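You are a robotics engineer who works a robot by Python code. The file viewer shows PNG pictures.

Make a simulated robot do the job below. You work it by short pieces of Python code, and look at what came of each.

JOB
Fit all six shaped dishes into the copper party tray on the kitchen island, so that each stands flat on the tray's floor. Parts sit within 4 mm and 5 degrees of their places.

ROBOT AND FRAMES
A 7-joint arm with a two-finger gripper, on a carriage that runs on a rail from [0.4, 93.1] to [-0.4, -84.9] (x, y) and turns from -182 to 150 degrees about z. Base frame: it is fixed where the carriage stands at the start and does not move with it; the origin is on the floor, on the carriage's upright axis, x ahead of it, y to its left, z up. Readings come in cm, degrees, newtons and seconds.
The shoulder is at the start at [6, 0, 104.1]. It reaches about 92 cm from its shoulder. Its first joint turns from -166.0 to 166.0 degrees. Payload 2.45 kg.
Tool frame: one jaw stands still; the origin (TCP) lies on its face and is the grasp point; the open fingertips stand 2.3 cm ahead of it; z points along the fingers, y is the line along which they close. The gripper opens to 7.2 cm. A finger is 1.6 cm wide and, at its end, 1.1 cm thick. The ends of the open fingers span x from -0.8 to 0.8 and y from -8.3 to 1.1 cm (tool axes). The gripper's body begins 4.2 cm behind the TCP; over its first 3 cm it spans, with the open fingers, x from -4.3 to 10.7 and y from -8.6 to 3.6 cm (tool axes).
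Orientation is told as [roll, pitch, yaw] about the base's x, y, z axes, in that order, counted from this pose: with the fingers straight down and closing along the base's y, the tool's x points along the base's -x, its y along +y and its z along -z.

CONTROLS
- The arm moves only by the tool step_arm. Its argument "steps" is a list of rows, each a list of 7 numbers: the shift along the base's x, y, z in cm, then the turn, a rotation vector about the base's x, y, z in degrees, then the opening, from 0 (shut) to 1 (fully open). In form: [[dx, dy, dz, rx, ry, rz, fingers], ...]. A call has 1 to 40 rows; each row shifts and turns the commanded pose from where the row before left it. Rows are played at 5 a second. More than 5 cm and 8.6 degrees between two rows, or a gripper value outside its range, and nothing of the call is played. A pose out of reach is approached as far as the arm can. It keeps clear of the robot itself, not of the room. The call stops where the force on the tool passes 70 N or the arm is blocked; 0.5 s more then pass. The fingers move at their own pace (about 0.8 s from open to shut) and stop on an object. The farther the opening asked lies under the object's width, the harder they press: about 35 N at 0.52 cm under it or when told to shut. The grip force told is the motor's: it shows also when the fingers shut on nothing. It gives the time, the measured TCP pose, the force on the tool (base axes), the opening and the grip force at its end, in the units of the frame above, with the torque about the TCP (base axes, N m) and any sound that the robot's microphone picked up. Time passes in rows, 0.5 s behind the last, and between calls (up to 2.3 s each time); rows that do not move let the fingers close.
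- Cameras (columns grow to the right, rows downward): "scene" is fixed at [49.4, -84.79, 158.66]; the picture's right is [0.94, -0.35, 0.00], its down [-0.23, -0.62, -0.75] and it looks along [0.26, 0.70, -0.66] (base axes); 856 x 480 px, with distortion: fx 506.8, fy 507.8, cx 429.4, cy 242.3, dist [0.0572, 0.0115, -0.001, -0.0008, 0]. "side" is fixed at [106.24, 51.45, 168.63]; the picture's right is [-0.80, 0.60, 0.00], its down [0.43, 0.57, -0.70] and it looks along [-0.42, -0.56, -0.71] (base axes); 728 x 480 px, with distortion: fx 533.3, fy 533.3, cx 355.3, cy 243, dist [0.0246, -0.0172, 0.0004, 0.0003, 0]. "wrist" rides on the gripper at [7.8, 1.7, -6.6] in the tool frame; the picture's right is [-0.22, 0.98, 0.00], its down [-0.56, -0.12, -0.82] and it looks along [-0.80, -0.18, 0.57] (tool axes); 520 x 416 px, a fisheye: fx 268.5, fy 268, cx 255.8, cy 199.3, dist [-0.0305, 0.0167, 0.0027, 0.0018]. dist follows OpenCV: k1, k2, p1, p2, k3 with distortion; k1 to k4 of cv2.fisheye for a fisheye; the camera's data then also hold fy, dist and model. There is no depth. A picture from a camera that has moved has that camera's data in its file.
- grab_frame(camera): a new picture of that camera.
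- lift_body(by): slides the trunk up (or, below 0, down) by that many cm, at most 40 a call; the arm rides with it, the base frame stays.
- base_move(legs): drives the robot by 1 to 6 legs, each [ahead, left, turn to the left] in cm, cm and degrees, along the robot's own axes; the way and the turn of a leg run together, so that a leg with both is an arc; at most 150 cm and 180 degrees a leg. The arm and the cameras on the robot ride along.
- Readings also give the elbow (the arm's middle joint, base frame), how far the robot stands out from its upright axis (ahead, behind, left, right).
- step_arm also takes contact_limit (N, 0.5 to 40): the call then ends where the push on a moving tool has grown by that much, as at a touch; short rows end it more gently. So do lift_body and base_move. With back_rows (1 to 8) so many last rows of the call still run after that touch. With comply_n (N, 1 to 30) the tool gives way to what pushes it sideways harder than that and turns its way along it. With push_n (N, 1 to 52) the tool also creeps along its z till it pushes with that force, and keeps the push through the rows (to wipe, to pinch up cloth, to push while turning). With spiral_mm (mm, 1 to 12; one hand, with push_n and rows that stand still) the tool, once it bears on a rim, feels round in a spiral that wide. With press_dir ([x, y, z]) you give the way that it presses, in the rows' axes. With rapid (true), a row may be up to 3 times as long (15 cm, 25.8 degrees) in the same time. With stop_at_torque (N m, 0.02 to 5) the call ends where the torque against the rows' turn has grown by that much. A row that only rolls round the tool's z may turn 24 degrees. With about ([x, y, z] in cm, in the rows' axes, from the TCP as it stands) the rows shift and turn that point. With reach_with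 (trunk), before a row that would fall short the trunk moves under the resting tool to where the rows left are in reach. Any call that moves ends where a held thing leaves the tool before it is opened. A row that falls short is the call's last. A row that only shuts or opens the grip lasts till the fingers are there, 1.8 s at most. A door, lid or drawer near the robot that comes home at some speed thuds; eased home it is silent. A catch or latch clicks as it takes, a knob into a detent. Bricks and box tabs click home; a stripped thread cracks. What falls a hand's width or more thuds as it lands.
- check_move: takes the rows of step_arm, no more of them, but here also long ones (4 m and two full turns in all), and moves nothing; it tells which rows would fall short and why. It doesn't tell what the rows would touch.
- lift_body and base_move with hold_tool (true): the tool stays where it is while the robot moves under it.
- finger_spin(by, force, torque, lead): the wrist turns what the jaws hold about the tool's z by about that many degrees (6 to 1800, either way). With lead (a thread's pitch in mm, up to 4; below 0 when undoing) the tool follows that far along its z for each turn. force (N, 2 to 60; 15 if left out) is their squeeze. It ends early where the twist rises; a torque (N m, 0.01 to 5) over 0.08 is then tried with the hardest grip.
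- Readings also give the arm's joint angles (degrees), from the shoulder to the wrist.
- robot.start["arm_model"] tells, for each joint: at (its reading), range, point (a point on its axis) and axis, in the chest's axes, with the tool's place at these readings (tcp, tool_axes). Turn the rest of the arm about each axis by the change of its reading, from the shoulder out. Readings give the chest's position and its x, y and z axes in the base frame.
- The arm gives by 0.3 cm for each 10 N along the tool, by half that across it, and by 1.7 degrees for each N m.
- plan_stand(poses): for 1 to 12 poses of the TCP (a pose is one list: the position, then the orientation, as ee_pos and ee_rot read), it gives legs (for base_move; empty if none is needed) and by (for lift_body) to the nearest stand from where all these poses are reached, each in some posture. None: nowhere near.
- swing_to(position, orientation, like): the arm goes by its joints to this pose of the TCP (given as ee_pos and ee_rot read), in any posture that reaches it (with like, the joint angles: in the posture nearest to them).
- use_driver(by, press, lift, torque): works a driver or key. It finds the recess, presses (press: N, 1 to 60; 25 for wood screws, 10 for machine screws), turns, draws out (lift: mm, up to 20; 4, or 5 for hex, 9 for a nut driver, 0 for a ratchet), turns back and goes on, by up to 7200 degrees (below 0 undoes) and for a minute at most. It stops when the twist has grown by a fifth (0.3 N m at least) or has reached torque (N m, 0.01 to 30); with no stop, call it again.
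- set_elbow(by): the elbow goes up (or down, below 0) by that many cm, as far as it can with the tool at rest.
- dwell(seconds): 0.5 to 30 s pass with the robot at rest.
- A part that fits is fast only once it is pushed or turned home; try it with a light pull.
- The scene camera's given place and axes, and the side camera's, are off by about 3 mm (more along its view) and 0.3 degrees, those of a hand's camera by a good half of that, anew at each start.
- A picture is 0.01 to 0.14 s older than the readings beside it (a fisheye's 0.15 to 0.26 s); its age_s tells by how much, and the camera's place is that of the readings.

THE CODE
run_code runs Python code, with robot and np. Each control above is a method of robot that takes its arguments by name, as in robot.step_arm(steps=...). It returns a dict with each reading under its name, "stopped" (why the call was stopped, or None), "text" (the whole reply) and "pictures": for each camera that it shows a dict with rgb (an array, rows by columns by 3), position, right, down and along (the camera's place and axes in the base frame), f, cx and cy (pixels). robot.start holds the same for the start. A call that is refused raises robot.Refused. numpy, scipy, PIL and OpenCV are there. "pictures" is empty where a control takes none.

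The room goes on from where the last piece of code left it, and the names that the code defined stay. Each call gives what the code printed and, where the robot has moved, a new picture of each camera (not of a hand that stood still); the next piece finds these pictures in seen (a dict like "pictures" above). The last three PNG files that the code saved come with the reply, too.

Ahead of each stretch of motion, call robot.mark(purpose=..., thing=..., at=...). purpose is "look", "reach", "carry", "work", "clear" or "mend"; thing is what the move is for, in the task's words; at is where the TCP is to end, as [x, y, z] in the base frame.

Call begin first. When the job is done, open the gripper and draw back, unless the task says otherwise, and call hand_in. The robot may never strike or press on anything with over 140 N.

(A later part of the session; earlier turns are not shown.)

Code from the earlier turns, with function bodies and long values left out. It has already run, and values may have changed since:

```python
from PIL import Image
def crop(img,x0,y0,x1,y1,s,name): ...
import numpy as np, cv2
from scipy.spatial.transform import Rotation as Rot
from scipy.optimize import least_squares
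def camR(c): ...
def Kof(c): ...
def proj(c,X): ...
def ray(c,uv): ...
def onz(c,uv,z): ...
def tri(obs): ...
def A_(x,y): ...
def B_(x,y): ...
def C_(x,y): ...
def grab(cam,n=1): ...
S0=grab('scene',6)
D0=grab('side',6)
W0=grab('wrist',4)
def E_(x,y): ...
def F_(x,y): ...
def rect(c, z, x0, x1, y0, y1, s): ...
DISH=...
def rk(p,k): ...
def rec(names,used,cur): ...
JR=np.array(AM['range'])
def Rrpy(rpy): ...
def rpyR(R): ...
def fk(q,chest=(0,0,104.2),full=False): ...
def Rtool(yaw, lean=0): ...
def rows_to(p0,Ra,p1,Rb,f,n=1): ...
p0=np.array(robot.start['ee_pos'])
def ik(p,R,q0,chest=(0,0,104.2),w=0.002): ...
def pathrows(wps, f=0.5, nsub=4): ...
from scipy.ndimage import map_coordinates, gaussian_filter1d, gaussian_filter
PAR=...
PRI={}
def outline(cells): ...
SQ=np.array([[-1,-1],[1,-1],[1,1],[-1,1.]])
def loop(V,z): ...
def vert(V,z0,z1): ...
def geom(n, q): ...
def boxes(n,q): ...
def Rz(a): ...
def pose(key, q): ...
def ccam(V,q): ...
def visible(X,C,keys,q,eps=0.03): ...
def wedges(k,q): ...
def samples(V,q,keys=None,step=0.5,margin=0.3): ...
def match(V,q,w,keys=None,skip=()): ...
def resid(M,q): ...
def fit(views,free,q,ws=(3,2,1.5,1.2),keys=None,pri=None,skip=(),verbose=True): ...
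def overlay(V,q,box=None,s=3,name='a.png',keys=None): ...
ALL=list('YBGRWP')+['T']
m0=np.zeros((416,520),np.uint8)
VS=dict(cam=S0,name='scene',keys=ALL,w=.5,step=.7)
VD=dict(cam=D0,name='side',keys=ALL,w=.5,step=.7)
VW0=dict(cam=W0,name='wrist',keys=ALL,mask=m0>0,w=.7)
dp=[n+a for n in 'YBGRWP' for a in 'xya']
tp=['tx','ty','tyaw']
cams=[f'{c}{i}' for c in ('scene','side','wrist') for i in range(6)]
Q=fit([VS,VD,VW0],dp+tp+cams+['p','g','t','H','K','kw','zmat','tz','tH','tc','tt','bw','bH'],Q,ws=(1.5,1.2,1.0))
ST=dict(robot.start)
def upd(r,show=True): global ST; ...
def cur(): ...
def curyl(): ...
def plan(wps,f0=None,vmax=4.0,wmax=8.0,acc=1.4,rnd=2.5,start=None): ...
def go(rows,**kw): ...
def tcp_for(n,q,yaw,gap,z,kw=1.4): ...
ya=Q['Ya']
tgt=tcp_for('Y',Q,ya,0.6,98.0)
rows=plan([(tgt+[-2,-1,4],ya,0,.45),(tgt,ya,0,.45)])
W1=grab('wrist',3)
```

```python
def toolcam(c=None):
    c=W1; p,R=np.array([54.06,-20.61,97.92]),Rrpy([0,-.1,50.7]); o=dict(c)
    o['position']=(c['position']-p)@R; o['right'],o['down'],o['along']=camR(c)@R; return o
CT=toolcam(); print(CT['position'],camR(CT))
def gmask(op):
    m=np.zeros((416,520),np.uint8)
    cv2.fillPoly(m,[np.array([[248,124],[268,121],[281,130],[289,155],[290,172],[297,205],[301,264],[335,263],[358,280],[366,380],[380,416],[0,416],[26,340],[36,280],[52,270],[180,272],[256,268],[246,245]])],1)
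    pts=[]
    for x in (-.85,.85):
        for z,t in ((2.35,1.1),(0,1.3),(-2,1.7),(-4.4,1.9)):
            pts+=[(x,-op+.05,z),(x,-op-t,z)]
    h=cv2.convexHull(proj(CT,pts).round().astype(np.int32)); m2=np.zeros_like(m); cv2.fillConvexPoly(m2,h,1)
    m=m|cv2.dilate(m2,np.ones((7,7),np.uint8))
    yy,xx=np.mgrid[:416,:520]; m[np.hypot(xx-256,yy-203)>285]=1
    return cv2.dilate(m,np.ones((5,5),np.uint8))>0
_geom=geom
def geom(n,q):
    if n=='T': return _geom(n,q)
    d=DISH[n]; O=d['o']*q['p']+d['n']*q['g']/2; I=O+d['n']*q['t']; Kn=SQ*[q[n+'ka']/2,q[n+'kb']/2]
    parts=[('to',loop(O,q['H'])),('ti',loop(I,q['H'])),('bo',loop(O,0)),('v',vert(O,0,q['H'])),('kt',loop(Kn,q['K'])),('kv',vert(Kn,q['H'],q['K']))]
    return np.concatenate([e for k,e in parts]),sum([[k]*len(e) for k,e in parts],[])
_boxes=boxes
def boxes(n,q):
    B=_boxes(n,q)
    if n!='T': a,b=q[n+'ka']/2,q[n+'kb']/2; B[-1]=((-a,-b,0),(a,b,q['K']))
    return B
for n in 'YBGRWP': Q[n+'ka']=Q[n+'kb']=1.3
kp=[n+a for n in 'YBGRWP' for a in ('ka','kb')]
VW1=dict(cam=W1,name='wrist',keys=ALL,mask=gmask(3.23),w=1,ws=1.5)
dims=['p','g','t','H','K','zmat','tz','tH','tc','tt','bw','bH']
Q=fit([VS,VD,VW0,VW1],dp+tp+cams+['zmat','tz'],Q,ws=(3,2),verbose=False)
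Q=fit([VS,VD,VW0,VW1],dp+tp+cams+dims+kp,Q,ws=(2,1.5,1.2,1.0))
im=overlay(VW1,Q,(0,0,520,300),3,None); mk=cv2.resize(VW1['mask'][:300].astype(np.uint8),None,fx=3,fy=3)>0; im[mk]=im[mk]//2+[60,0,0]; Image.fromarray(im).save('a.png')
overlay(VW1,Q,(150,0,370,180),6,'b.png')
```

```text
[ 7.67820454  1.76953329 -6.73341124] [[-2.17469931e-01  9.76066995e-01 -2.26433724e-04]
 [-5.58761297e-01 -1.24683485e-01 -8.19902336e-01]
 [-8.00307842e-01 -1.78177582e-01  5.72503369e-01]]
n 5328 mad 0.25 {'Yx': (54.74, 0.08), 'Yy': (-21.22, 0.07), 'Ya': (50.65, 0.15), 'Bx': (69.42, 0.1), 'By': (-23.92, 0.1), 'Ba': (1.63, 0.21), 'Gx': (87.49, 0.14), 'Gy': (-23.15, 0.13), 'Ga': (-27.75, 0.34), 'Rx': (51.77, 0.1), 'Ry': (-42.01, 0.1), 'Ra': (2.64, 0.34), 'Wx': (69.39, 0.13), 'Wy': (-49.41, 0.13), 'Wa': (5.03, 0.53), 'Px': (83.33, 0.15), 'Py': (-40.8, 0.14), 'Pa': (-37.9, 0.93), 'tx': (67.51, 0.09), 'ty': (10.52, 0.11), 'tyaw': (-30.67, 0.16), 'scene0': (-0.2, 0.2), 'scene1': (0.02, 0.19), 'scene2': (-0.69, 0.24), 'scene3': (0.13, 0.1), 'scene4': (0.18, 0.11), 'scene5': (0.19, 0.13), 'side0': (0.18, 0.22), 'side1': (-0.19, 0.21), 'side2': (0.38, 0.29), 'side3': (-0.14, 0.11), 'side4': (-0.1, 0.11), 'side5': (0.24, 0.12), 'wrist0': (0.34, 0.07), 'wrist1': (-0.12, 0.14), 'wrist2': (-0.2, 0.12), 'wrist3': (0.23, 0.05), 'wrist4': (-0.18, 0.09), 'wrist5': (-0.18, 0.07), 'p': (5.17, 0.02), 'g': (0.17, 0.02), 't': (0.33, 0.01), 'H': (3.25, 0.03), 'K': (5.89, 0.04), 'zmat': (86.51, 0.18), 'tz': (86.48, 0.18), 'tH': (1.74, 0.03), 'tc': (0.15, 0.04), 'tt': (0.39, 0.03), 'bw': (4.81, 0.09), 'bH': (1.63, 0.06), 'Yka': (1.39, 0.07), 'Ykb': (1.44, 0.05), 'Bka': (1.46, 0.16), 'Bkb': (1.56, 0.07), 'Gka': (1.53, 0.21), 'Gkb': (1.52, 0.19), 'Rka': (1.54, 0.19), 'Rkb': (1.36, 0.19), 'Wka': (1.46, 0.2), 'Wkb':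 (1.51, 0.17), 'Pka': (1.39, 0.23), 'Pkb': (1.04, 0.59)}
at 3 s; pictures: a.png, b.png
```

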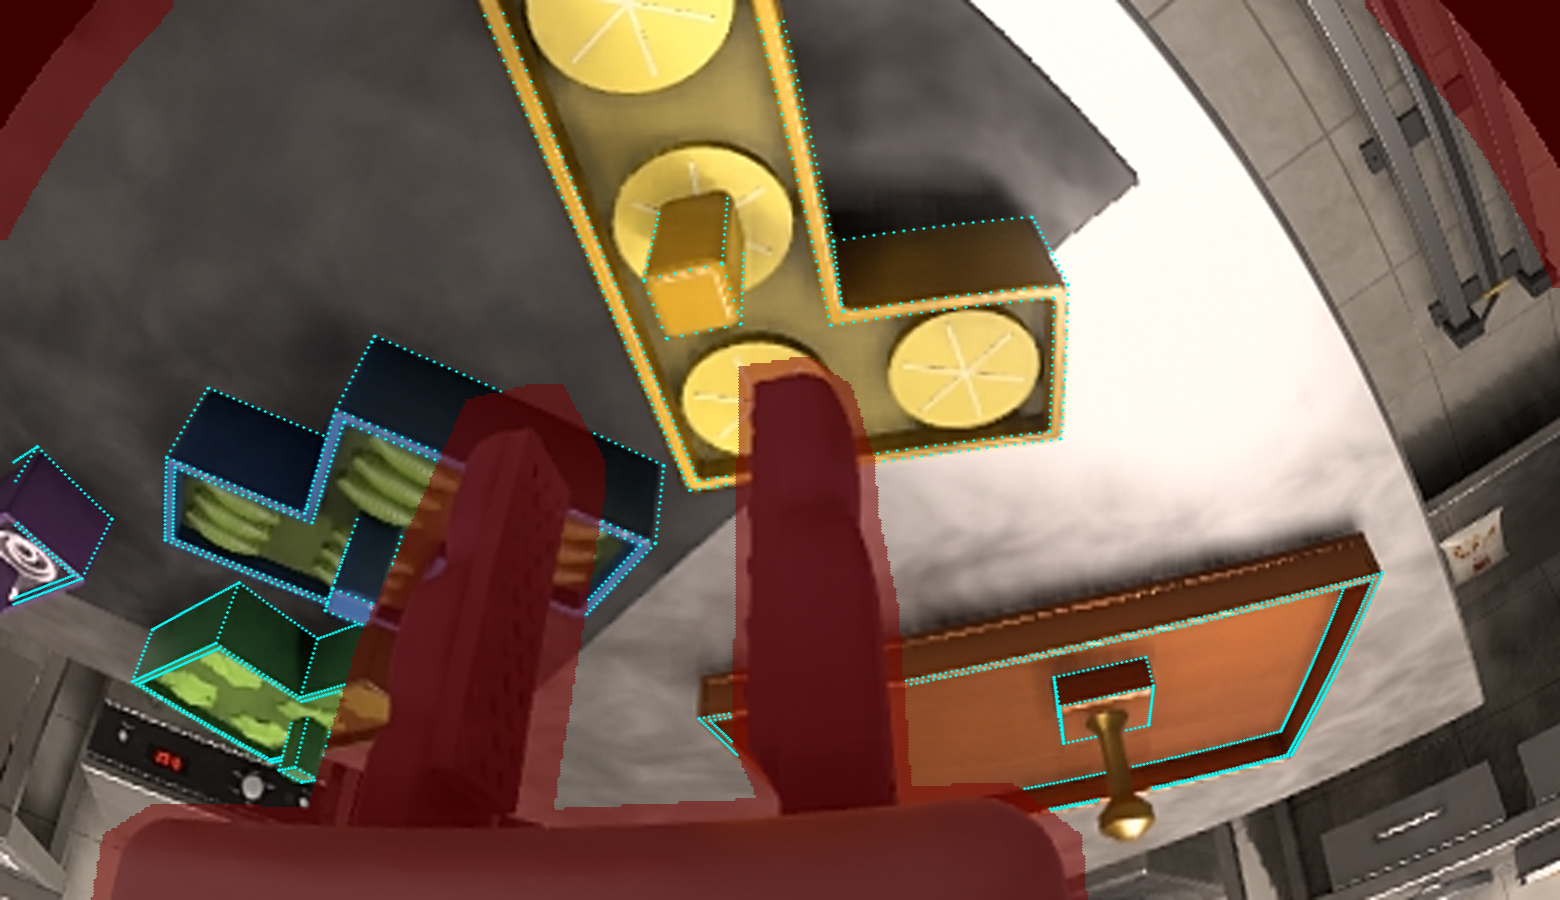

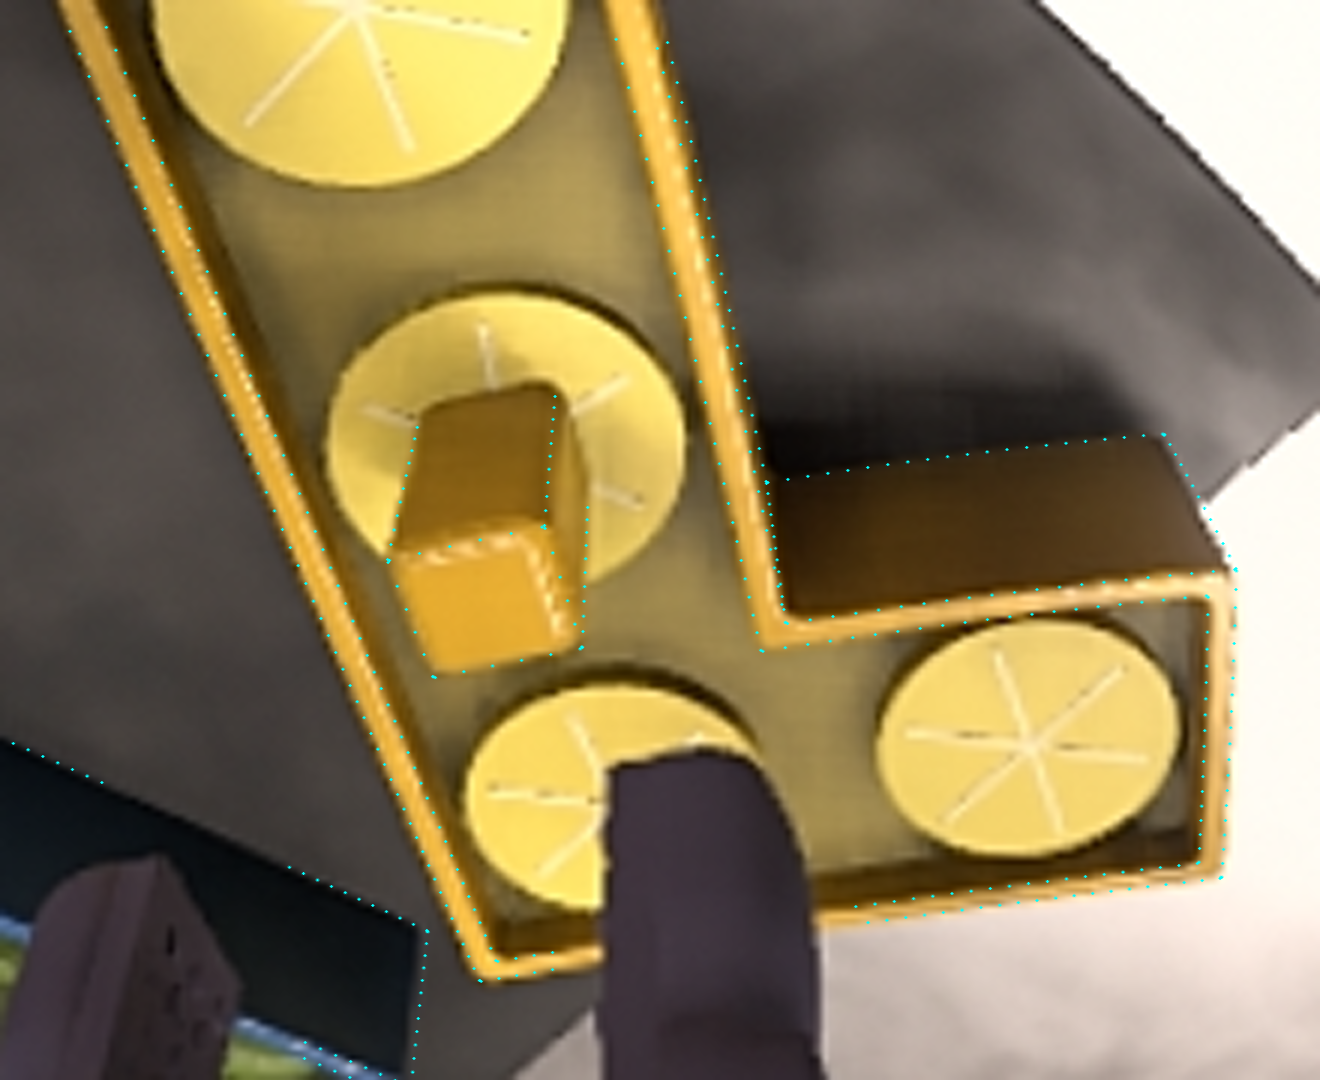

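```python
for i in range(3):
    r=robot.grab_frame(camera='wrist'); print(r['text']); print(r['pictures']['wrist']['position'], r['pictures']['wrist']['along'])
print(seen['wrist']['position'],seen['wrist']['along'])
c=robot.start['pictures']['wrist']; p,R=np.array(robot.start['ee_pos']),Rrpy(robot.start['ee_rot'])
print((c['position']-p)@R, camR(c)@R)
print(fk(ST['joint angles'],ST['chest position'])[0])
c=W1;  print(np.round(proj(CT,[[.8,0,2.3],[-.8,0,2.3],[.8,1.1,2.3],[.8,-3.23,2.3],[-.8,-3.23,2.3],[.8,0,0]]),1))
crop(W1['rgb'],130,110,310,290,6,'a.png')
```

```text
taken
[ 47.82 -25.44 104.64] [ 0.6454  0.5072 -0.5711]
taken
[ 47.82 -25.44 104.64] [ 0.6454  0.5072 -0.5711]
taken
[ 47.82 -25.44 104.64] [ 0.6454  0.5072 -0.5711]
[ 47.82 -25.44 104.64] [ 0.6454  0.5072 -0.5711]
[ 7.81143747  1.7        -6.54637645] [[-2.18411101e-01  9.75856794e-01  3.28681227e-04]
 [-5.59242056e-01 -1.24890564e-01 -8.19542964e-01]
 [-7.99715520e-01 -1.79181094e-01  5.73017646e-01]]
[ 54.14481736 -20.65225168  98.06472346]
[[250.3 120.4]
 [258.3 146.6]
 [275.9 116.1]
 [181.1 134.6]
 [194.1 157.8]
 [249.4 159.3]]
at 3 s; pictures: a.png
```

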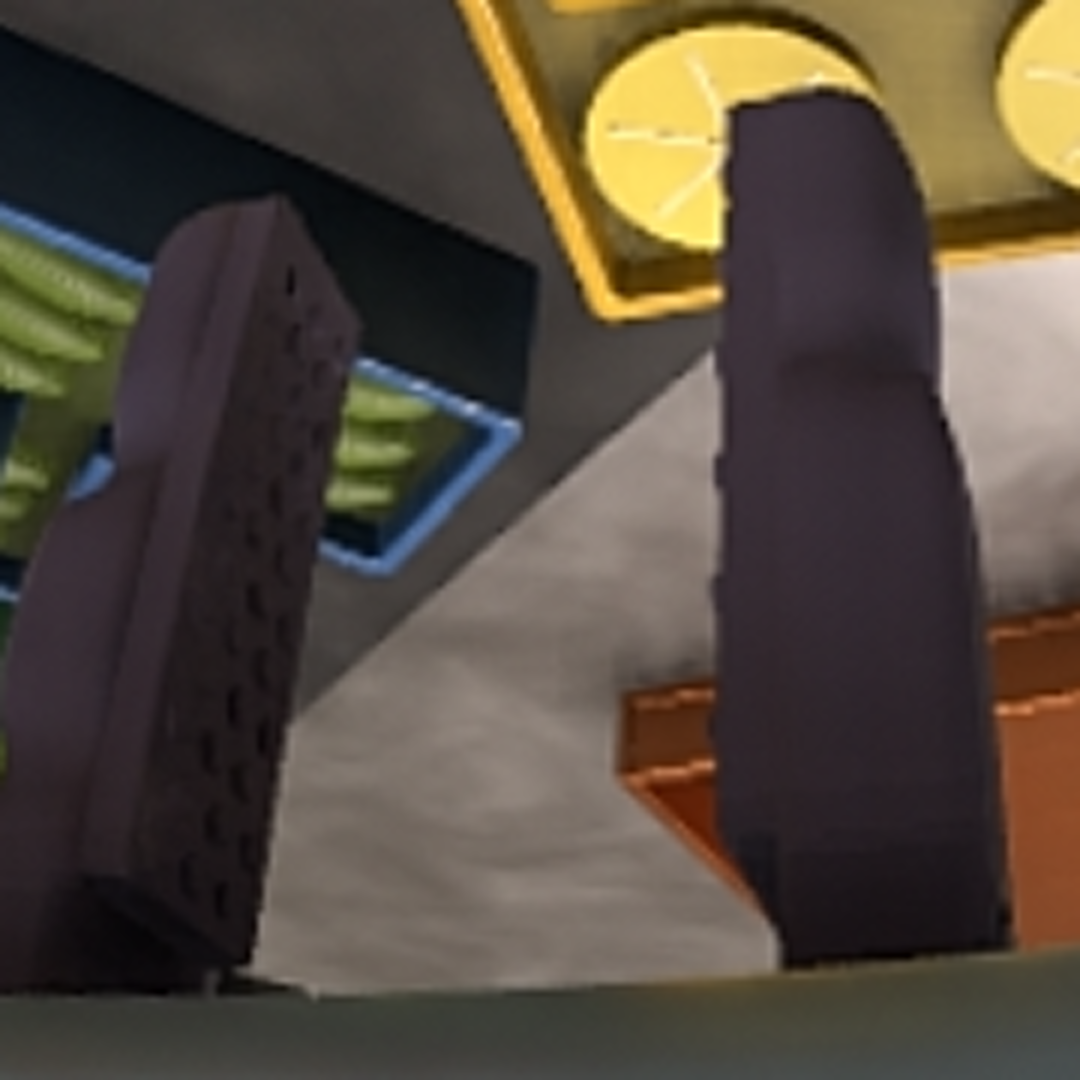

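```python
def addview(c,vid,keys,op,q,sp=0.05,sa=0.05):
    V=dict(cam=c,name='wrist',keys=list(keys),mask=gmask(op),w=1,ws=1.5,id=vid+'_',step=.4)
    for i in range(6): q[vid+'_'+str(i)]=0.; PRI[vid+'_'+str(i)]=(0,sp if i<3 else sa)
    V['free']=[vid+'_'+str(i) for i in range(6)]; return V
CT['position']=np.array([7.8,1.7,-6.58])
VW0=addview(W0,'w0',ALL,7.2,Q); VW1=addview(W1,'w1',ALL,3.23,Q)
Q=fit([VS,VD,VW0,VW1],dp+tp+cams+dims+VW0['free']+VW1['free'],Q,ws=(1.5,1.2,1.0))
def toolfromcam(c):
    R=camR(c).T@camR(CT); return c['position']-R@CT['position'],R
print(toolfromcam(W1)[0],rpyR(toolfromcam(W1)[1]))
```

```text
n 5961 mad 0.244 {'Yx': (54.87, 0.11), 'Yy': (-21.32, 0.1), 'Ya': (50.65, 0.14), 'Bx': (69.58, 0.13), 'By': (-24.02, 0.12), 'Ba': (1.71, 0.19), 'Gx': (87.7, 0.18), 'Gy': (-23.25, 0.15), 'Ga': (-27.83, 0.3), 'Rx': (51.9, 0.12), 'Ry': (-42.16, 0.13), 'Ra': (2.67, 0.31), 'Wx': (69.55, 0.15), 'Wy': (-49.56, 0.16), 'Wa': (4.8, 0.5), 'Px': (83.54, 0.18), 'Py': (-40.91, 0.17), 'Pa': (-37.87, 0.91), 'tx': (67.7, 0.13), 'ty': (10.47, 0.12), 'tyaw': (-30.67, 0.15), 'scene0': (-0.11, 0.21), 'scene1': (0.03, 0.19), 'scene2': (-0.81, 0.27), 'scene3': (0.17, 0.09), 'scene4': (0.13, 0.11), 'scene5': (0.21, 0.13), 'side0': (0.11, 0.23), 'side1': (-0.1, 0.22), 'side2': (0.2, 0.31), 'side3': (-0.13, 0.11), 'side4': (-0.06, 0.11), 'side5': (0.15, 0.12), 'wrist0': (0.24, 0.1), 'wrist1': (-0.1, 0.14), 'wrist2': (-0.11, 0.14), 'wrist3': (0.18, 0.05), 'wrist4': (-0.12, 0.1), 'wrist5': (-0.11, 0.08), 'p': (5.18, 0.02), 'g': (0.16, 0.02), 't': (0.33, 0.01), 'H': (3.24, 0.02), 'K': (5.9, 0.04), 'zmat': (86.43, 0.19), 'tz': (86.26, 0.19), 'tH': (1.74, 0.03), 'tc': (0.22, 0.04), 'tt': (0.27, 0.03), 'bw': (4.75, 0.08), 'bH': (1.66, 0.05), 'w0_0': (0.03, 0.05), 'w0_1': (0.04, 0.04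), 'w0_2': (-0.01, 0.05), 'w0_3': (0.04, 0.04), 'w0_4': (-0.04, 0.04), 'w0_5': (-0.04, 0.04), 'w1_0': (-0.01, 0.05), 'w1_1': (-0.05, 0.04), 'w1_2': (0.01, 0.05), 'w1_3': (-0.02, 0.04), 'w1_4': (0.03, 0.04), 'w1_5': (0.03, 0.04)}
[ 54.08316555 -20.47191606  98.07362358] [-1.59027734e-14 -1.00000000e-01  5.07000000e+01]
at 3 s; pictures: none, as the robot has not moved
```

```python
def cur():
    c=robot.grab_frame(camera='wrist')['pictures']['wrist']; return toolfromcam(c)
ya=Q['Ya']; tgt=tcp_for('Y',Q,ya,0.3,92.65)
robot.mark(purpose='reach',thing='yellow L-shaped dish',at=tgt.tolist())
rows=plan([(tgt+[0,0,3],ya,0,.45),(tgt,ya,0,.45)],f0=.45,vmax=2,acc=.8); print(len(rows),tgt,ya)
r=go(rows)
W2=grab('wrist',3); print(toolfromcam(W2)[0],rpyR(toolfromcam(W2)[1]))
VW2=addview(W2,'w2',ALL,3.23,Q)
Q=fit([VW2],VW2['free'],Q,ws=(4,2,1.2))
overlay(VW2,Q,(0,0,520,300),3,'a.png'); crop(W2['rgb'],130,70,330,250,6,'b.png')
```

```text
6 [ 54.09188443 -20.68330608  92.65      ] 50.64634519433945
{'stopped': None, 'time': 4.4, 'ee_pos': [54.14, -20.82, 92.64], 'ee_rot': [0.0, -0.1, 50.8], 'ft_force': [-0.5, -0.2, 0.6], 'torque': [0.0, 0.03, -0.01], 'opening': 3.23, 'grip_force': 0.1, 'joint angles': [43.9, 43.1, 30.3, 100.6, -42.9, 51.7, -63.3], 'elbow': [29.2, -19.58, 131.74], 'chest position': [0.01, -0.0, 104.26]} []
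[ 54.03417128 -20.57597923  92.54004237] [ 1.15465031e-01 -2.53737600e-02  5.07381438e+01]
n 1003 mad 0.284 {'w2_0': (-0.07, 0.01), 'w2_1': (0.21, 0.01), 'w2_2': (-0.11, 0.01), 'w2_3': (0.07, 0.03), 'w2_4': (0.07, 0.02), 'w2_5': (0.07, 0.02)}
at 4 s; pictures: scene, wrist, side, a.png, b.png
```

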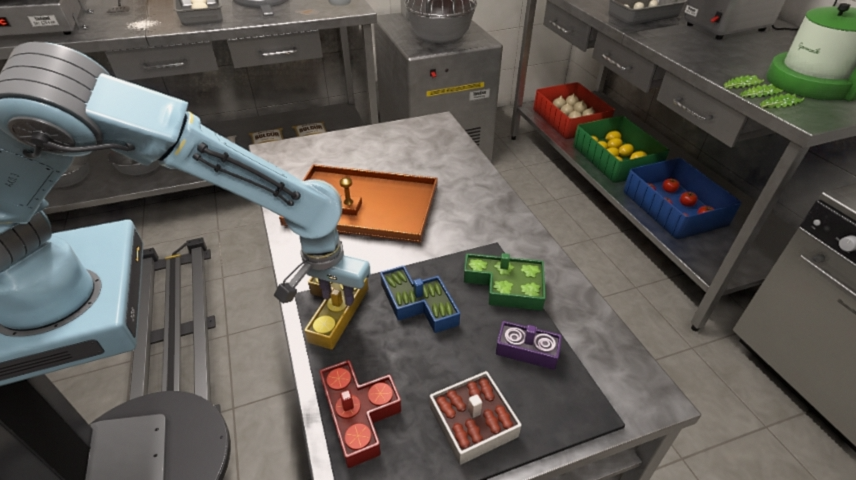

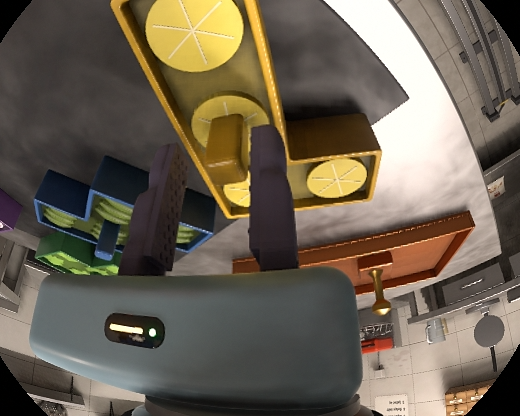

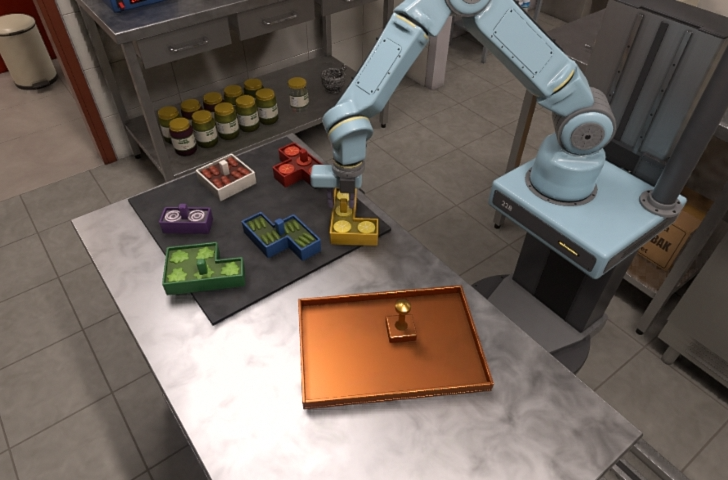

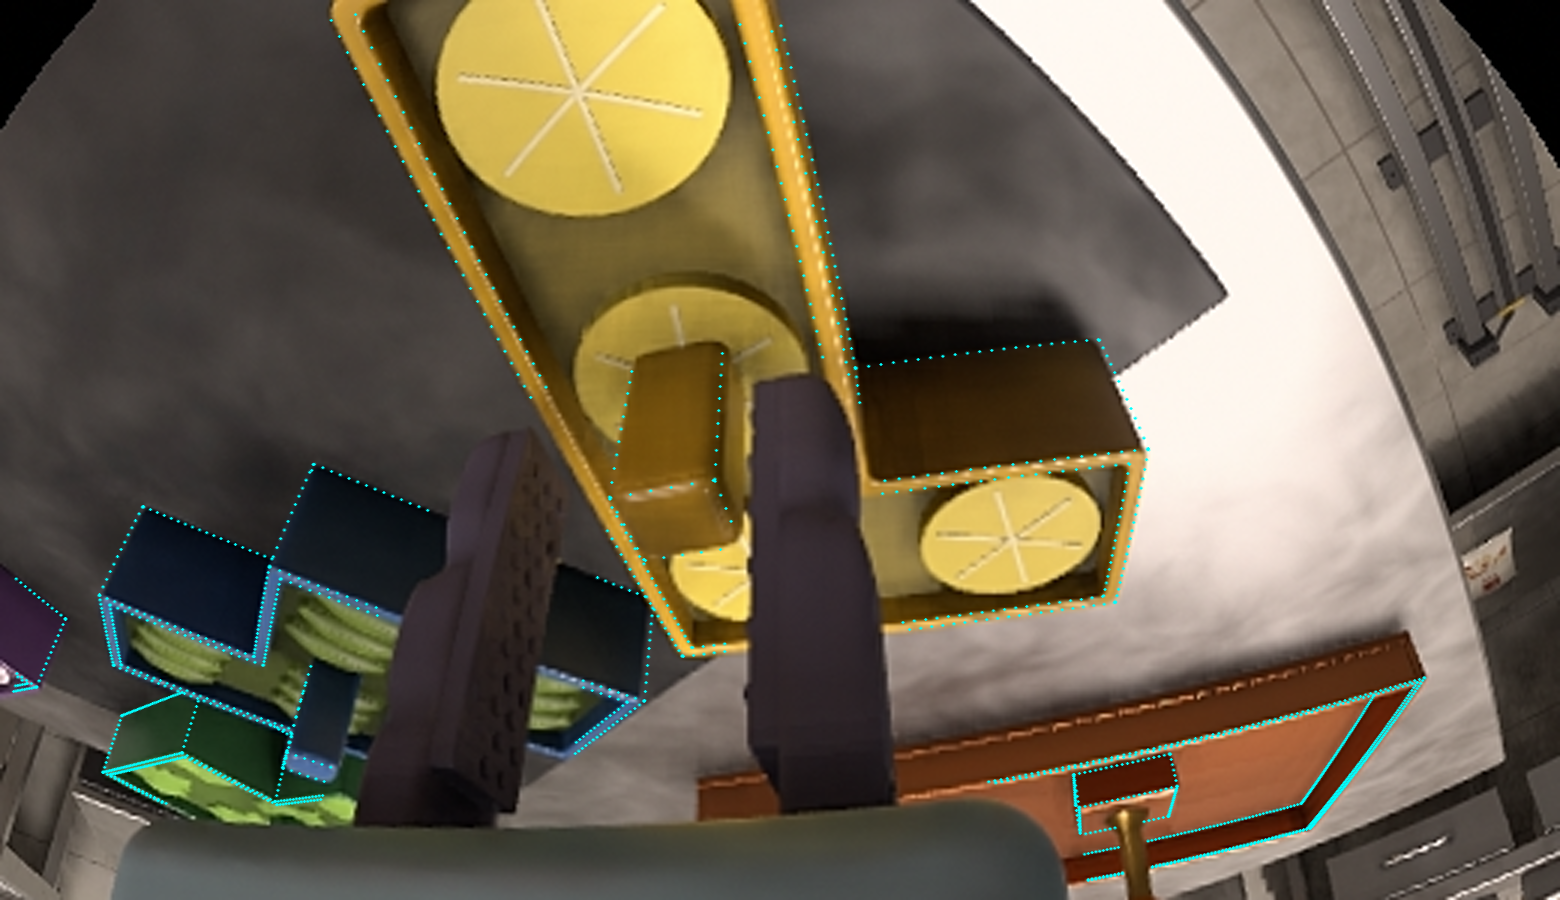

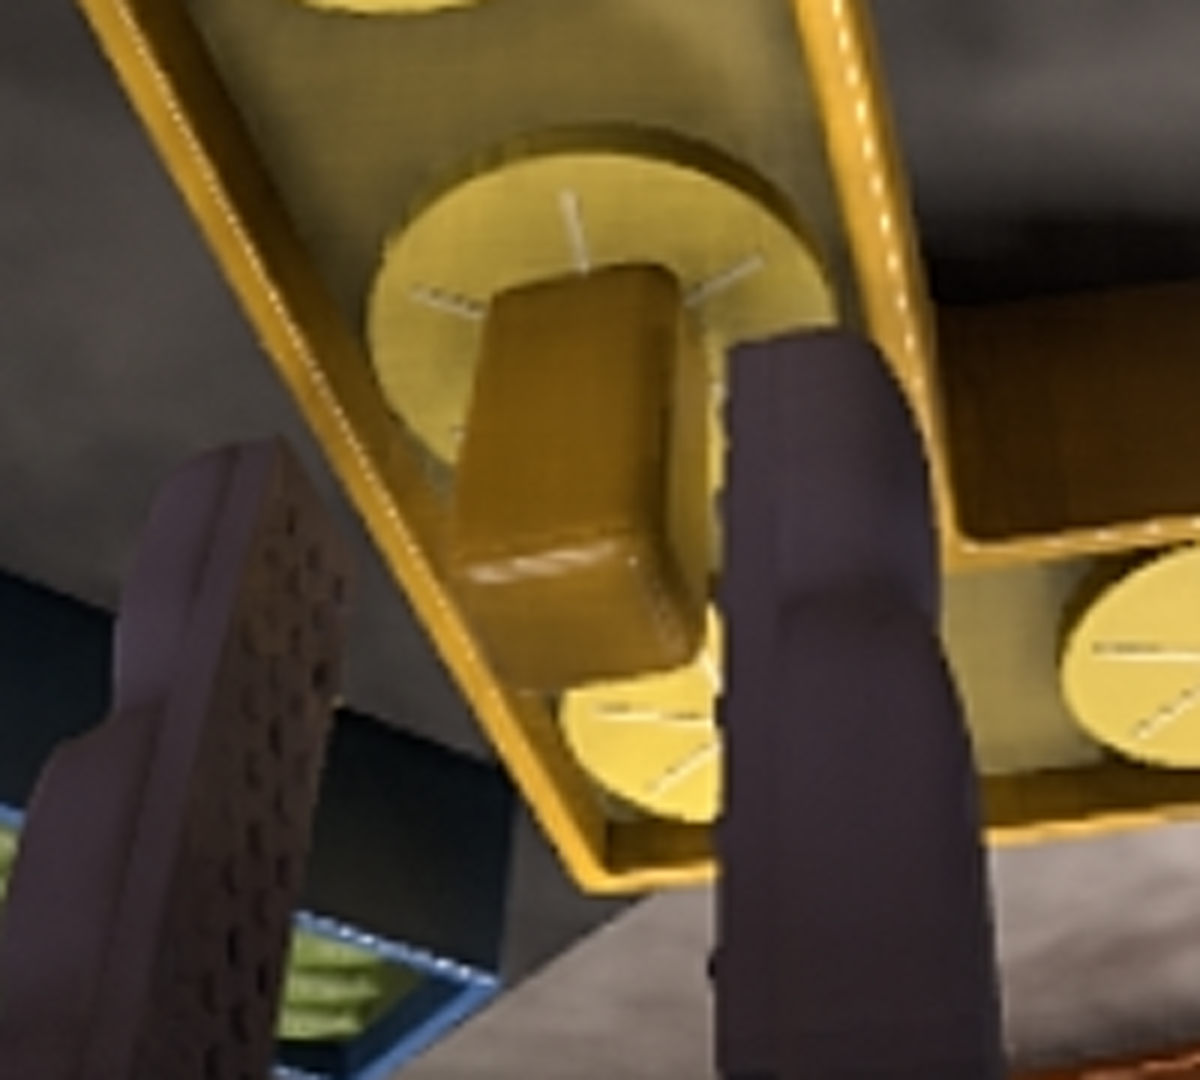

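```python
CMD=[np.array([54.17,-20.81,92.64]),Rtool(Q['Ya'])]
def cur(): return CMD[0].copy(),CMD[1].copy()
def go(rows,check=True,**kw):
    if check:
        c=robot.check_move(steps=rows)['text']
        if 'every row' not in c: print('CHECK:',c); raise RuntimeError('reach')
    r=upd(robot.step_arm(steps=rows,**kw))
    if r['stopped'] is None:
        for w in rows: CMD[0]=CMD[0]+w[:3]; CMD[1]=Rot.from_rotvec(w[3:6],degrees=True).as_matrix()@CMD[1]
    else:
        print(r['text']); CMD[0]=np.array(r['ee_pos'],float); CMD[1]=Rrpy(r['ee_rot'])
    y=rpyR(CMD[1])[2]; plan.yaw=y+360*round((plan.pend-y)/360)
    print('  cmd',CMD[0].round(2),rpyR(CMD[1]).round(2),'err',(r['ee_pos']-CMD[0]).round(2),Rot.from_matrix(Rrpy(r['ee_rot'])@CMD[1].T).as_rotvec(degrees=True).round(2),'fk',(fk(r['joint angles'],r['chest position'])[0]-CMD[0]).round(2))
    return r
def setcam(c,p,R):
    c['position0']=c.get('position0',c['position']); c['position']=p+R@CT['position']; return c
setcam(W0,np.array([27.64,-34.91,111.9]),Rrpy([0,0,0])); setcam(W1,np.array([54.16,-20.60,98.06]),Rtool(50.7)); setcam(W2,*cur())
PRI.update({f'w{j}_{i}':(0,.06) for j in range(3) for i in range(6)})
Q=fit([VS,VD,VW0,VW1,VW2],dp+tp+cams+dims+['Yka','Ykb']+VW0['free']+VW1['free']+VW2['free'],Q,ws=(3,2,1.2,1.0))
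p,R=cur(); print('knob in tool',(np.array([Q['Yx'],Q['Yy'],Q['zmat']+Q['K']])-p)@R)
d=-R[:,1]*0.25
robot.mark(purpose='reach',thing='yellow L-shaped dish',at=(p+d).tolist())
r=go([[*d,0,0,0,.3],[0,0,0,0,0,0,0],[0,0,0,0,0,0,0]])
W3=grab('wrist',3); setcam(W3,*cur()); crop(W3['rgb'],130,70,330,250,6,'b.png')
```

```text
n 7003 mad 0.22 {'Yx': (54.89, 0.11), 'Yy': (-21.43, 0.1), 'Ya': (50.68, 0.14), 'Bx': (69.68, 0.13), 'By': (-24.28, 0.12), 'Ba': (1.91, 0.18), 'Gx': (87.88, 0.17), 'Gy': (-23.51, 0.15), 'Ga': (-28.33, 0.25), 'Rx': (51.97, 0.12), 'Ry': (-42.27, 0.13), 'Ra': (2.77, 0.34), 'Wx': (69.64, 0.15), 'Wy': (-49.77, 0.16), 'Wa': (4.88, 0.49), 'Px': (83.83, 0.17), 'Py': (-40.9, 0.16), 'Pa': (-37.98, 0.61), 'tx': (67.97, 0.13), 'ty': (10.41, 0.13), 'tyaw': (-30.76, 0.14), 'scene0': (0.01, 0.2), 'scene1': (-0.08, 0.2), 'scene2': (-0.74, 0.27), 'scene3': (0.33, 0.1), 'scene4': (0.07, 0.11), 'scene5': (0.25, 0.12), 'side0': (0.18, 0.23), 'side1': (-0.1, 0.22), 'side2': (-0.13, 0.31), 'side3': (-0.09, 0.1), 'side4': (0.01, 0.11), 'side5': (-0.08, 0.12), 'wrist0': (0.24, 0.1), 'wrist1': (-0.13, 0.14), 'wrist2': (0.04, 0.14), 'wrist3': (0.06, 0.05), 'wrist4': (0.07, 0.1), 'wrist5': (-0.03, 0.07), 'p': (5.19, 0.02), 'g': (0.43, 0.02), 't': (0.05, 0.01), 'H': (3.25, 0.02), 'K': (6.05, 0.03), 'zmat': (86.13, 0.19), 'tz': (85.7, 0.19), 'tH': (1.9, 0.02), 'tc': (0.41, 0.03), 'tt': (-0.03, 0.02), 'bw': (4.77, 0.06), 'bH': (1.88, 0.04), 'Yka': (1.45, 0.05), 'Ykb': (1.54, 0.02), 'w0_0': (0.03, 0.06), 'w0_1': (0.04, 0.05), 'w0_2': (0.0, 0.06), 'w0_3': (0.04, 0.05), 'w0_4': (-0.02, 0.05), 'w0_5': (-0.02, 0.04), 'w1_0': (-0.02, 0.04), 'w1_1': (-0.11, 0.04), 'w1_2': (0.0, 0.04), 'w1_3': (-0.06, 0.05), 'w1_4': (-0.02, 0.04), 'w1_5': (-0.03, 0.04), 'w2_0': (0.01, 0.04), 'w2_1': (0.05, 0.04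), 'w2_2': (-0.0, 0.04), 'w2_3': (0.03, 0.04), 'w2_4': (0.06, 0.04), 'w2_5': (0.05, 0.04)}
knob in tool [ 0.02688177 -0.95112149  0.46386474]
{'stopped': None, 'time': 5.5, 'ee_pos': [54.38, -20.9, 92.65], 'ee_rot': [0.0, -0.1, 50.8], 'ft_force': [-0.9, 0.3, 0.0], 'torque': [0.03, -0.04, 0.0], 'opening': 1.51, 'grip_force': 34.7, 'joint angles': [43.9, 43.2, 30.2, 100.1, -42.9, 52.0, -63.6], 'elbow': [29.25, -19.74, 131.44], 'chest position': [0.0, -0.0, 104.26]} []
  cmd [ 54.36 -20.97  92.64] [ 0.    0.   50.65] err [0.02 0.07 0.01] [ 0.08 -0.06  0.15] fk [-0.02 -0.08  0.11]
at 6 s; pictures: scene, wrist, side, b.png
```

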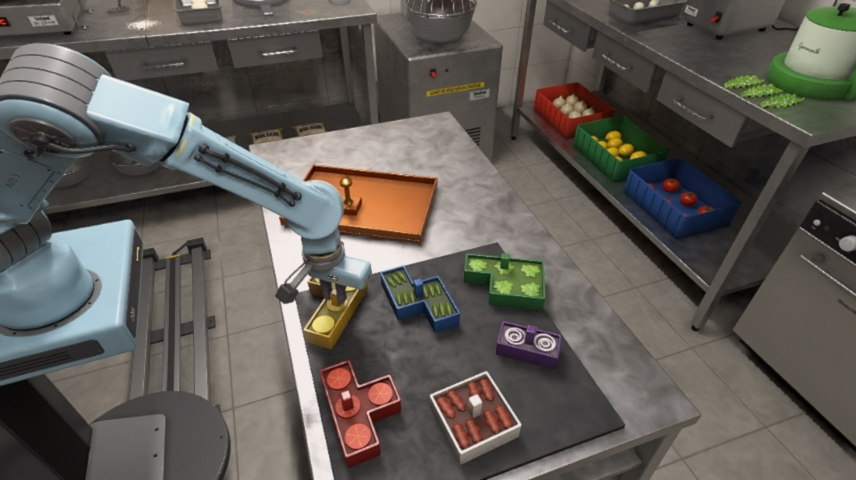

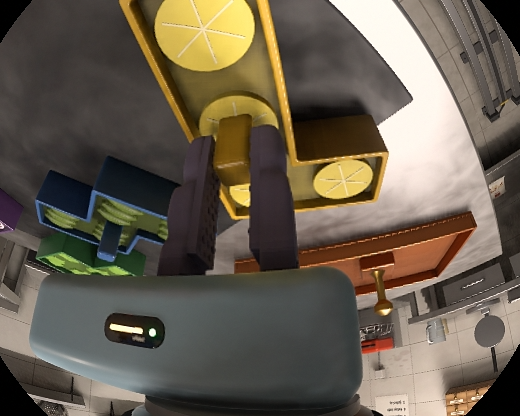

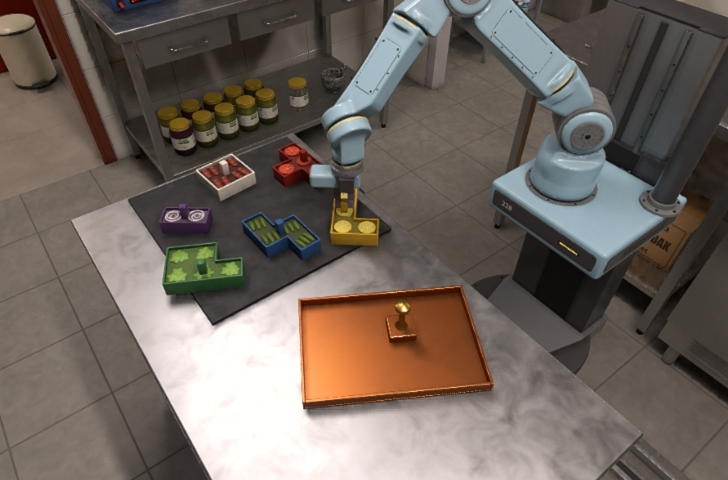

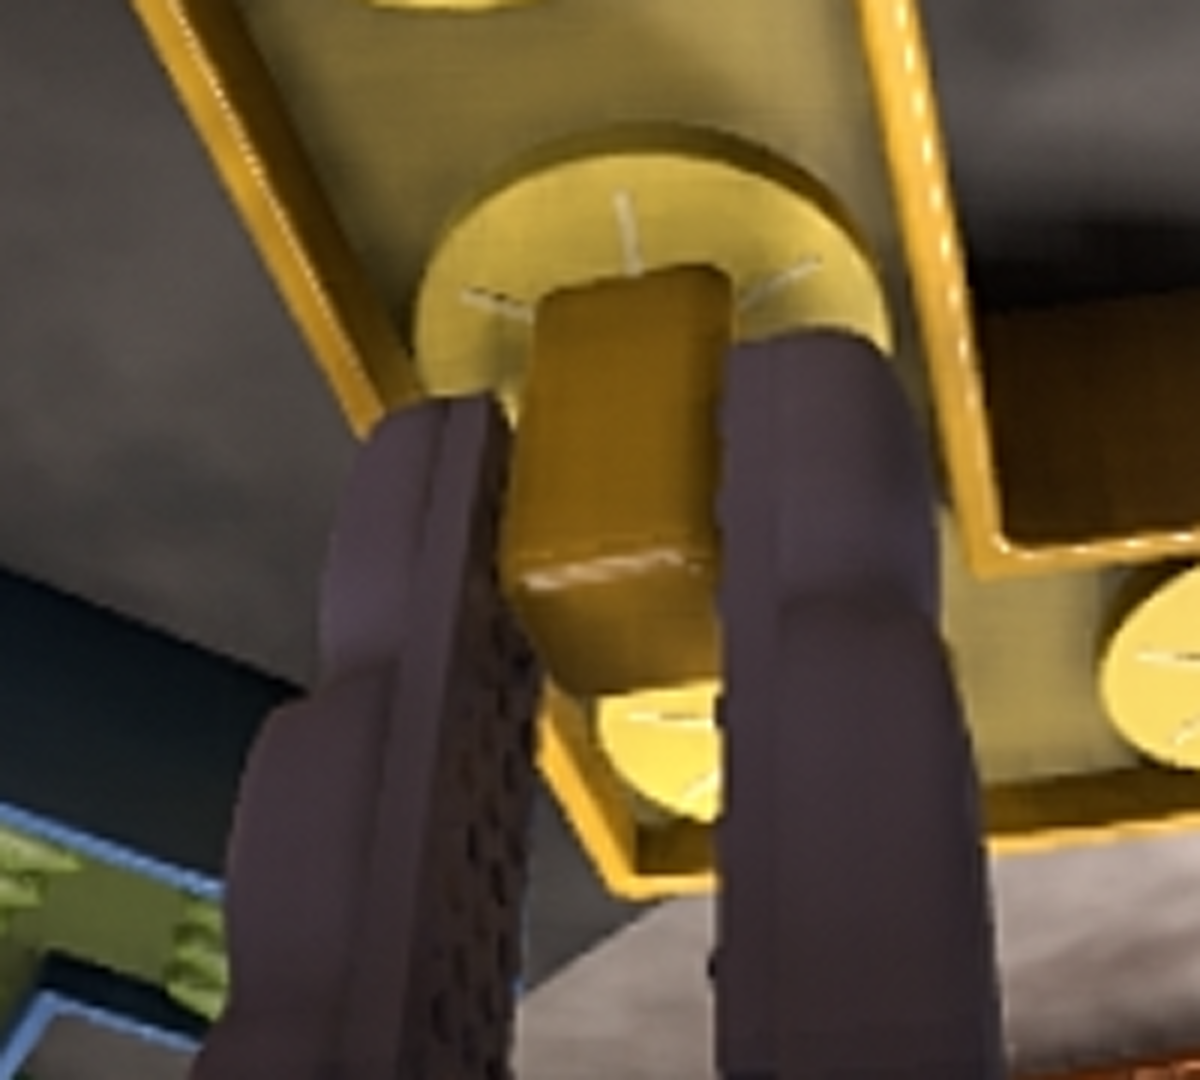

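```python
Q.update(t=.3,g=.2,tt=.4,tc=.15,tH=1.75,bH=1.7,tz=86.2,zmat=86.3,K=5.95)
for n in 'YBGRWP': Q[n+'ka']=Q[n+'kb']=1.5
VW=[VW0,VW1,VW2]; vf=sum([V['free'] for V in VW],[])
Q=fit([VS,VD]+VW,dp+tp+cams+['zmat','tz','p']+vf,Q,ws=(2,1.2,1.0))
SOL={'G':(1,(0,2)),'Y':(0,(4,0)),'B':(1,(4,1.5)),'R':(1,(1,0)),'W':(0,(2.5,2.5)),'P':(0,(4.5,3))}
def place(n,q,bias=(0,0),k=None):
    kk,kn=SOL[n]; k=kk if k is None else k
    return np.array([q['tx'],q['ty'],q['tz']])+Rz(q['tyaw'])@np.array([(kn[0]-2.5)*q['p']+bias[0],(kn[1]-1.5)*q['p']+bias[1],0]),q['tyaw']+90*k
c,yw=place('Y',Q); p,R=cur()
tgt=np.array([c[0],c[1],96.0])+Rtool(yw)[:,1]*.75; print(c,yw,tgt)
robot.mark(purpose='carry',thing='yellow L-shaped dish',at=tgt.tolist())
rows=plan([(p+[0,0,8],plan.yaw,0,0),(tgt+[0,0,4.5],yw,0,0),(tgt,yw,0,0)],f0=0,vmax=3.2,acc=1.0,rnd=3.5); print(len(rows))
r=go(rows)
W4=grab('wrist',3); setcam(W4,*cur()); crop(W4['rgb'],0,0,520,300,3,'a.png')
```

```text
n 7013 mad 0.267 {'Yx': (55.09, 0.1), 'Yy': (-21.4, 0.1), 'Ya': (50.64, 0.13), 'Bx': (69.8, 0.12), 'By': (-24.13, 0.12), 'Ba': (1.69, 0.17), 'Gx': (87.96, 0.15), 'Gy': (-23.38, 0.14), 'Ga': (-27.85, 0.27), 'Rx': (52.12, 0.12), 'Ry': (-42.27, 0.12), 'Ra': (2.67, 0.31), 'Wx': (69.75, 0.14), 'Wy': (-49.69, 0.15), 'Wa': (4.75, 0.53), 'Px': (84.0, 0.16), 'Py': (-40.79, 0.16), 'Pa': (-37.78, 0.67), 'tx': (67.94, 0.12), 'ty': (10.41, 0.12), 'tyaw': (-30.73, 0.15), 'scene0': (0.0, 0.2), 'scene1': (0.04, 0.19), 'scene2': (-0.88, 0.24), 'scene3': (0.2, 0.09), 'scene4': (0.04, 0.11), 'scene5': (0.25, 0.12), 'side0': (0.04, 0.22), 'side1': (-0.01, 0.21), 'side2': (0.15, 0.27), 'side3': (-0.13, 0.1), 'side4': (0.03, 0.11), 'side5': (0.08, 0.12), 'wrist0': (0.19, 0.09), 'wrist1': (-0.05, 0.14), 'wrist2': (0.02, 0.14), 'wrist3': (0.23, 0.05), 'wrist4':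 (-0.05, 0.1), 'wrist5': (-0.09, 0.07), 'zmat': (86.34, 0.18), 'tz': (86.22, 0.18), 'p': (5.18, 0.01), 'w0_0': (0.02, 0.06), 'w0_1': (-0.01, 0.05), 'w0_2': (0.02, 0.05), 'w0_3': (-0.0, 0.05), 'w0_4': (-0.05, 0.05), 'w0_5': (-0.04, 0.04), 'w1_0': (-0.01, 0.04), 'w1_1': (-0.09, 0.04), 'w1_2': (0.01, 0.04), 'w1_3': (-0.03, 0.04), 'w1_4': (0.01, 0.04), 'w1_5': (-0.02, 0.04), 'w2_0': (0.01, 0.04), 'w2_1': (0.1, 0.04), 'w2_2': (-0.03, 0.04), 'w2_3': (0.06, 0.04), 'w2_4': (0.03, 0.04), 'w2_5': (0.05, 0.04)}
[70.65214298 -0.24491579 86.21615338] -30.729697363247656 [71.03538437  0.39977486 96.        ]
17
{'stopped': None, 'time': 9.2, 'ee_pos': [71.15, 0.51, 95.93], 'ee_rot': [0.0, -0.1, -30.7], 'ft_force': [0.3, -1.1, -1.5], 'torque': [0.01, 0.05, 0.01], 'opening': 1.51, 'grip_force': 34.8, 'joint angles': [5.9, 53.2, 12.8, 65.0, -32.2, 74.1, 17.2], 'elbow': [40.54, -2.74, 125.46], 'chest position': [0.02, -0.0, 104.23]} []
  cmd [71.04  0.4  96.  ] [  0.     0.   -30.73] err [ 0.11  0.11 -0.07] [-0.05 -0.09  0.03] fk [ 0.07 -0.1  -0.  ]
at 9 s; pictures: scene, wrist, side, a.png
```

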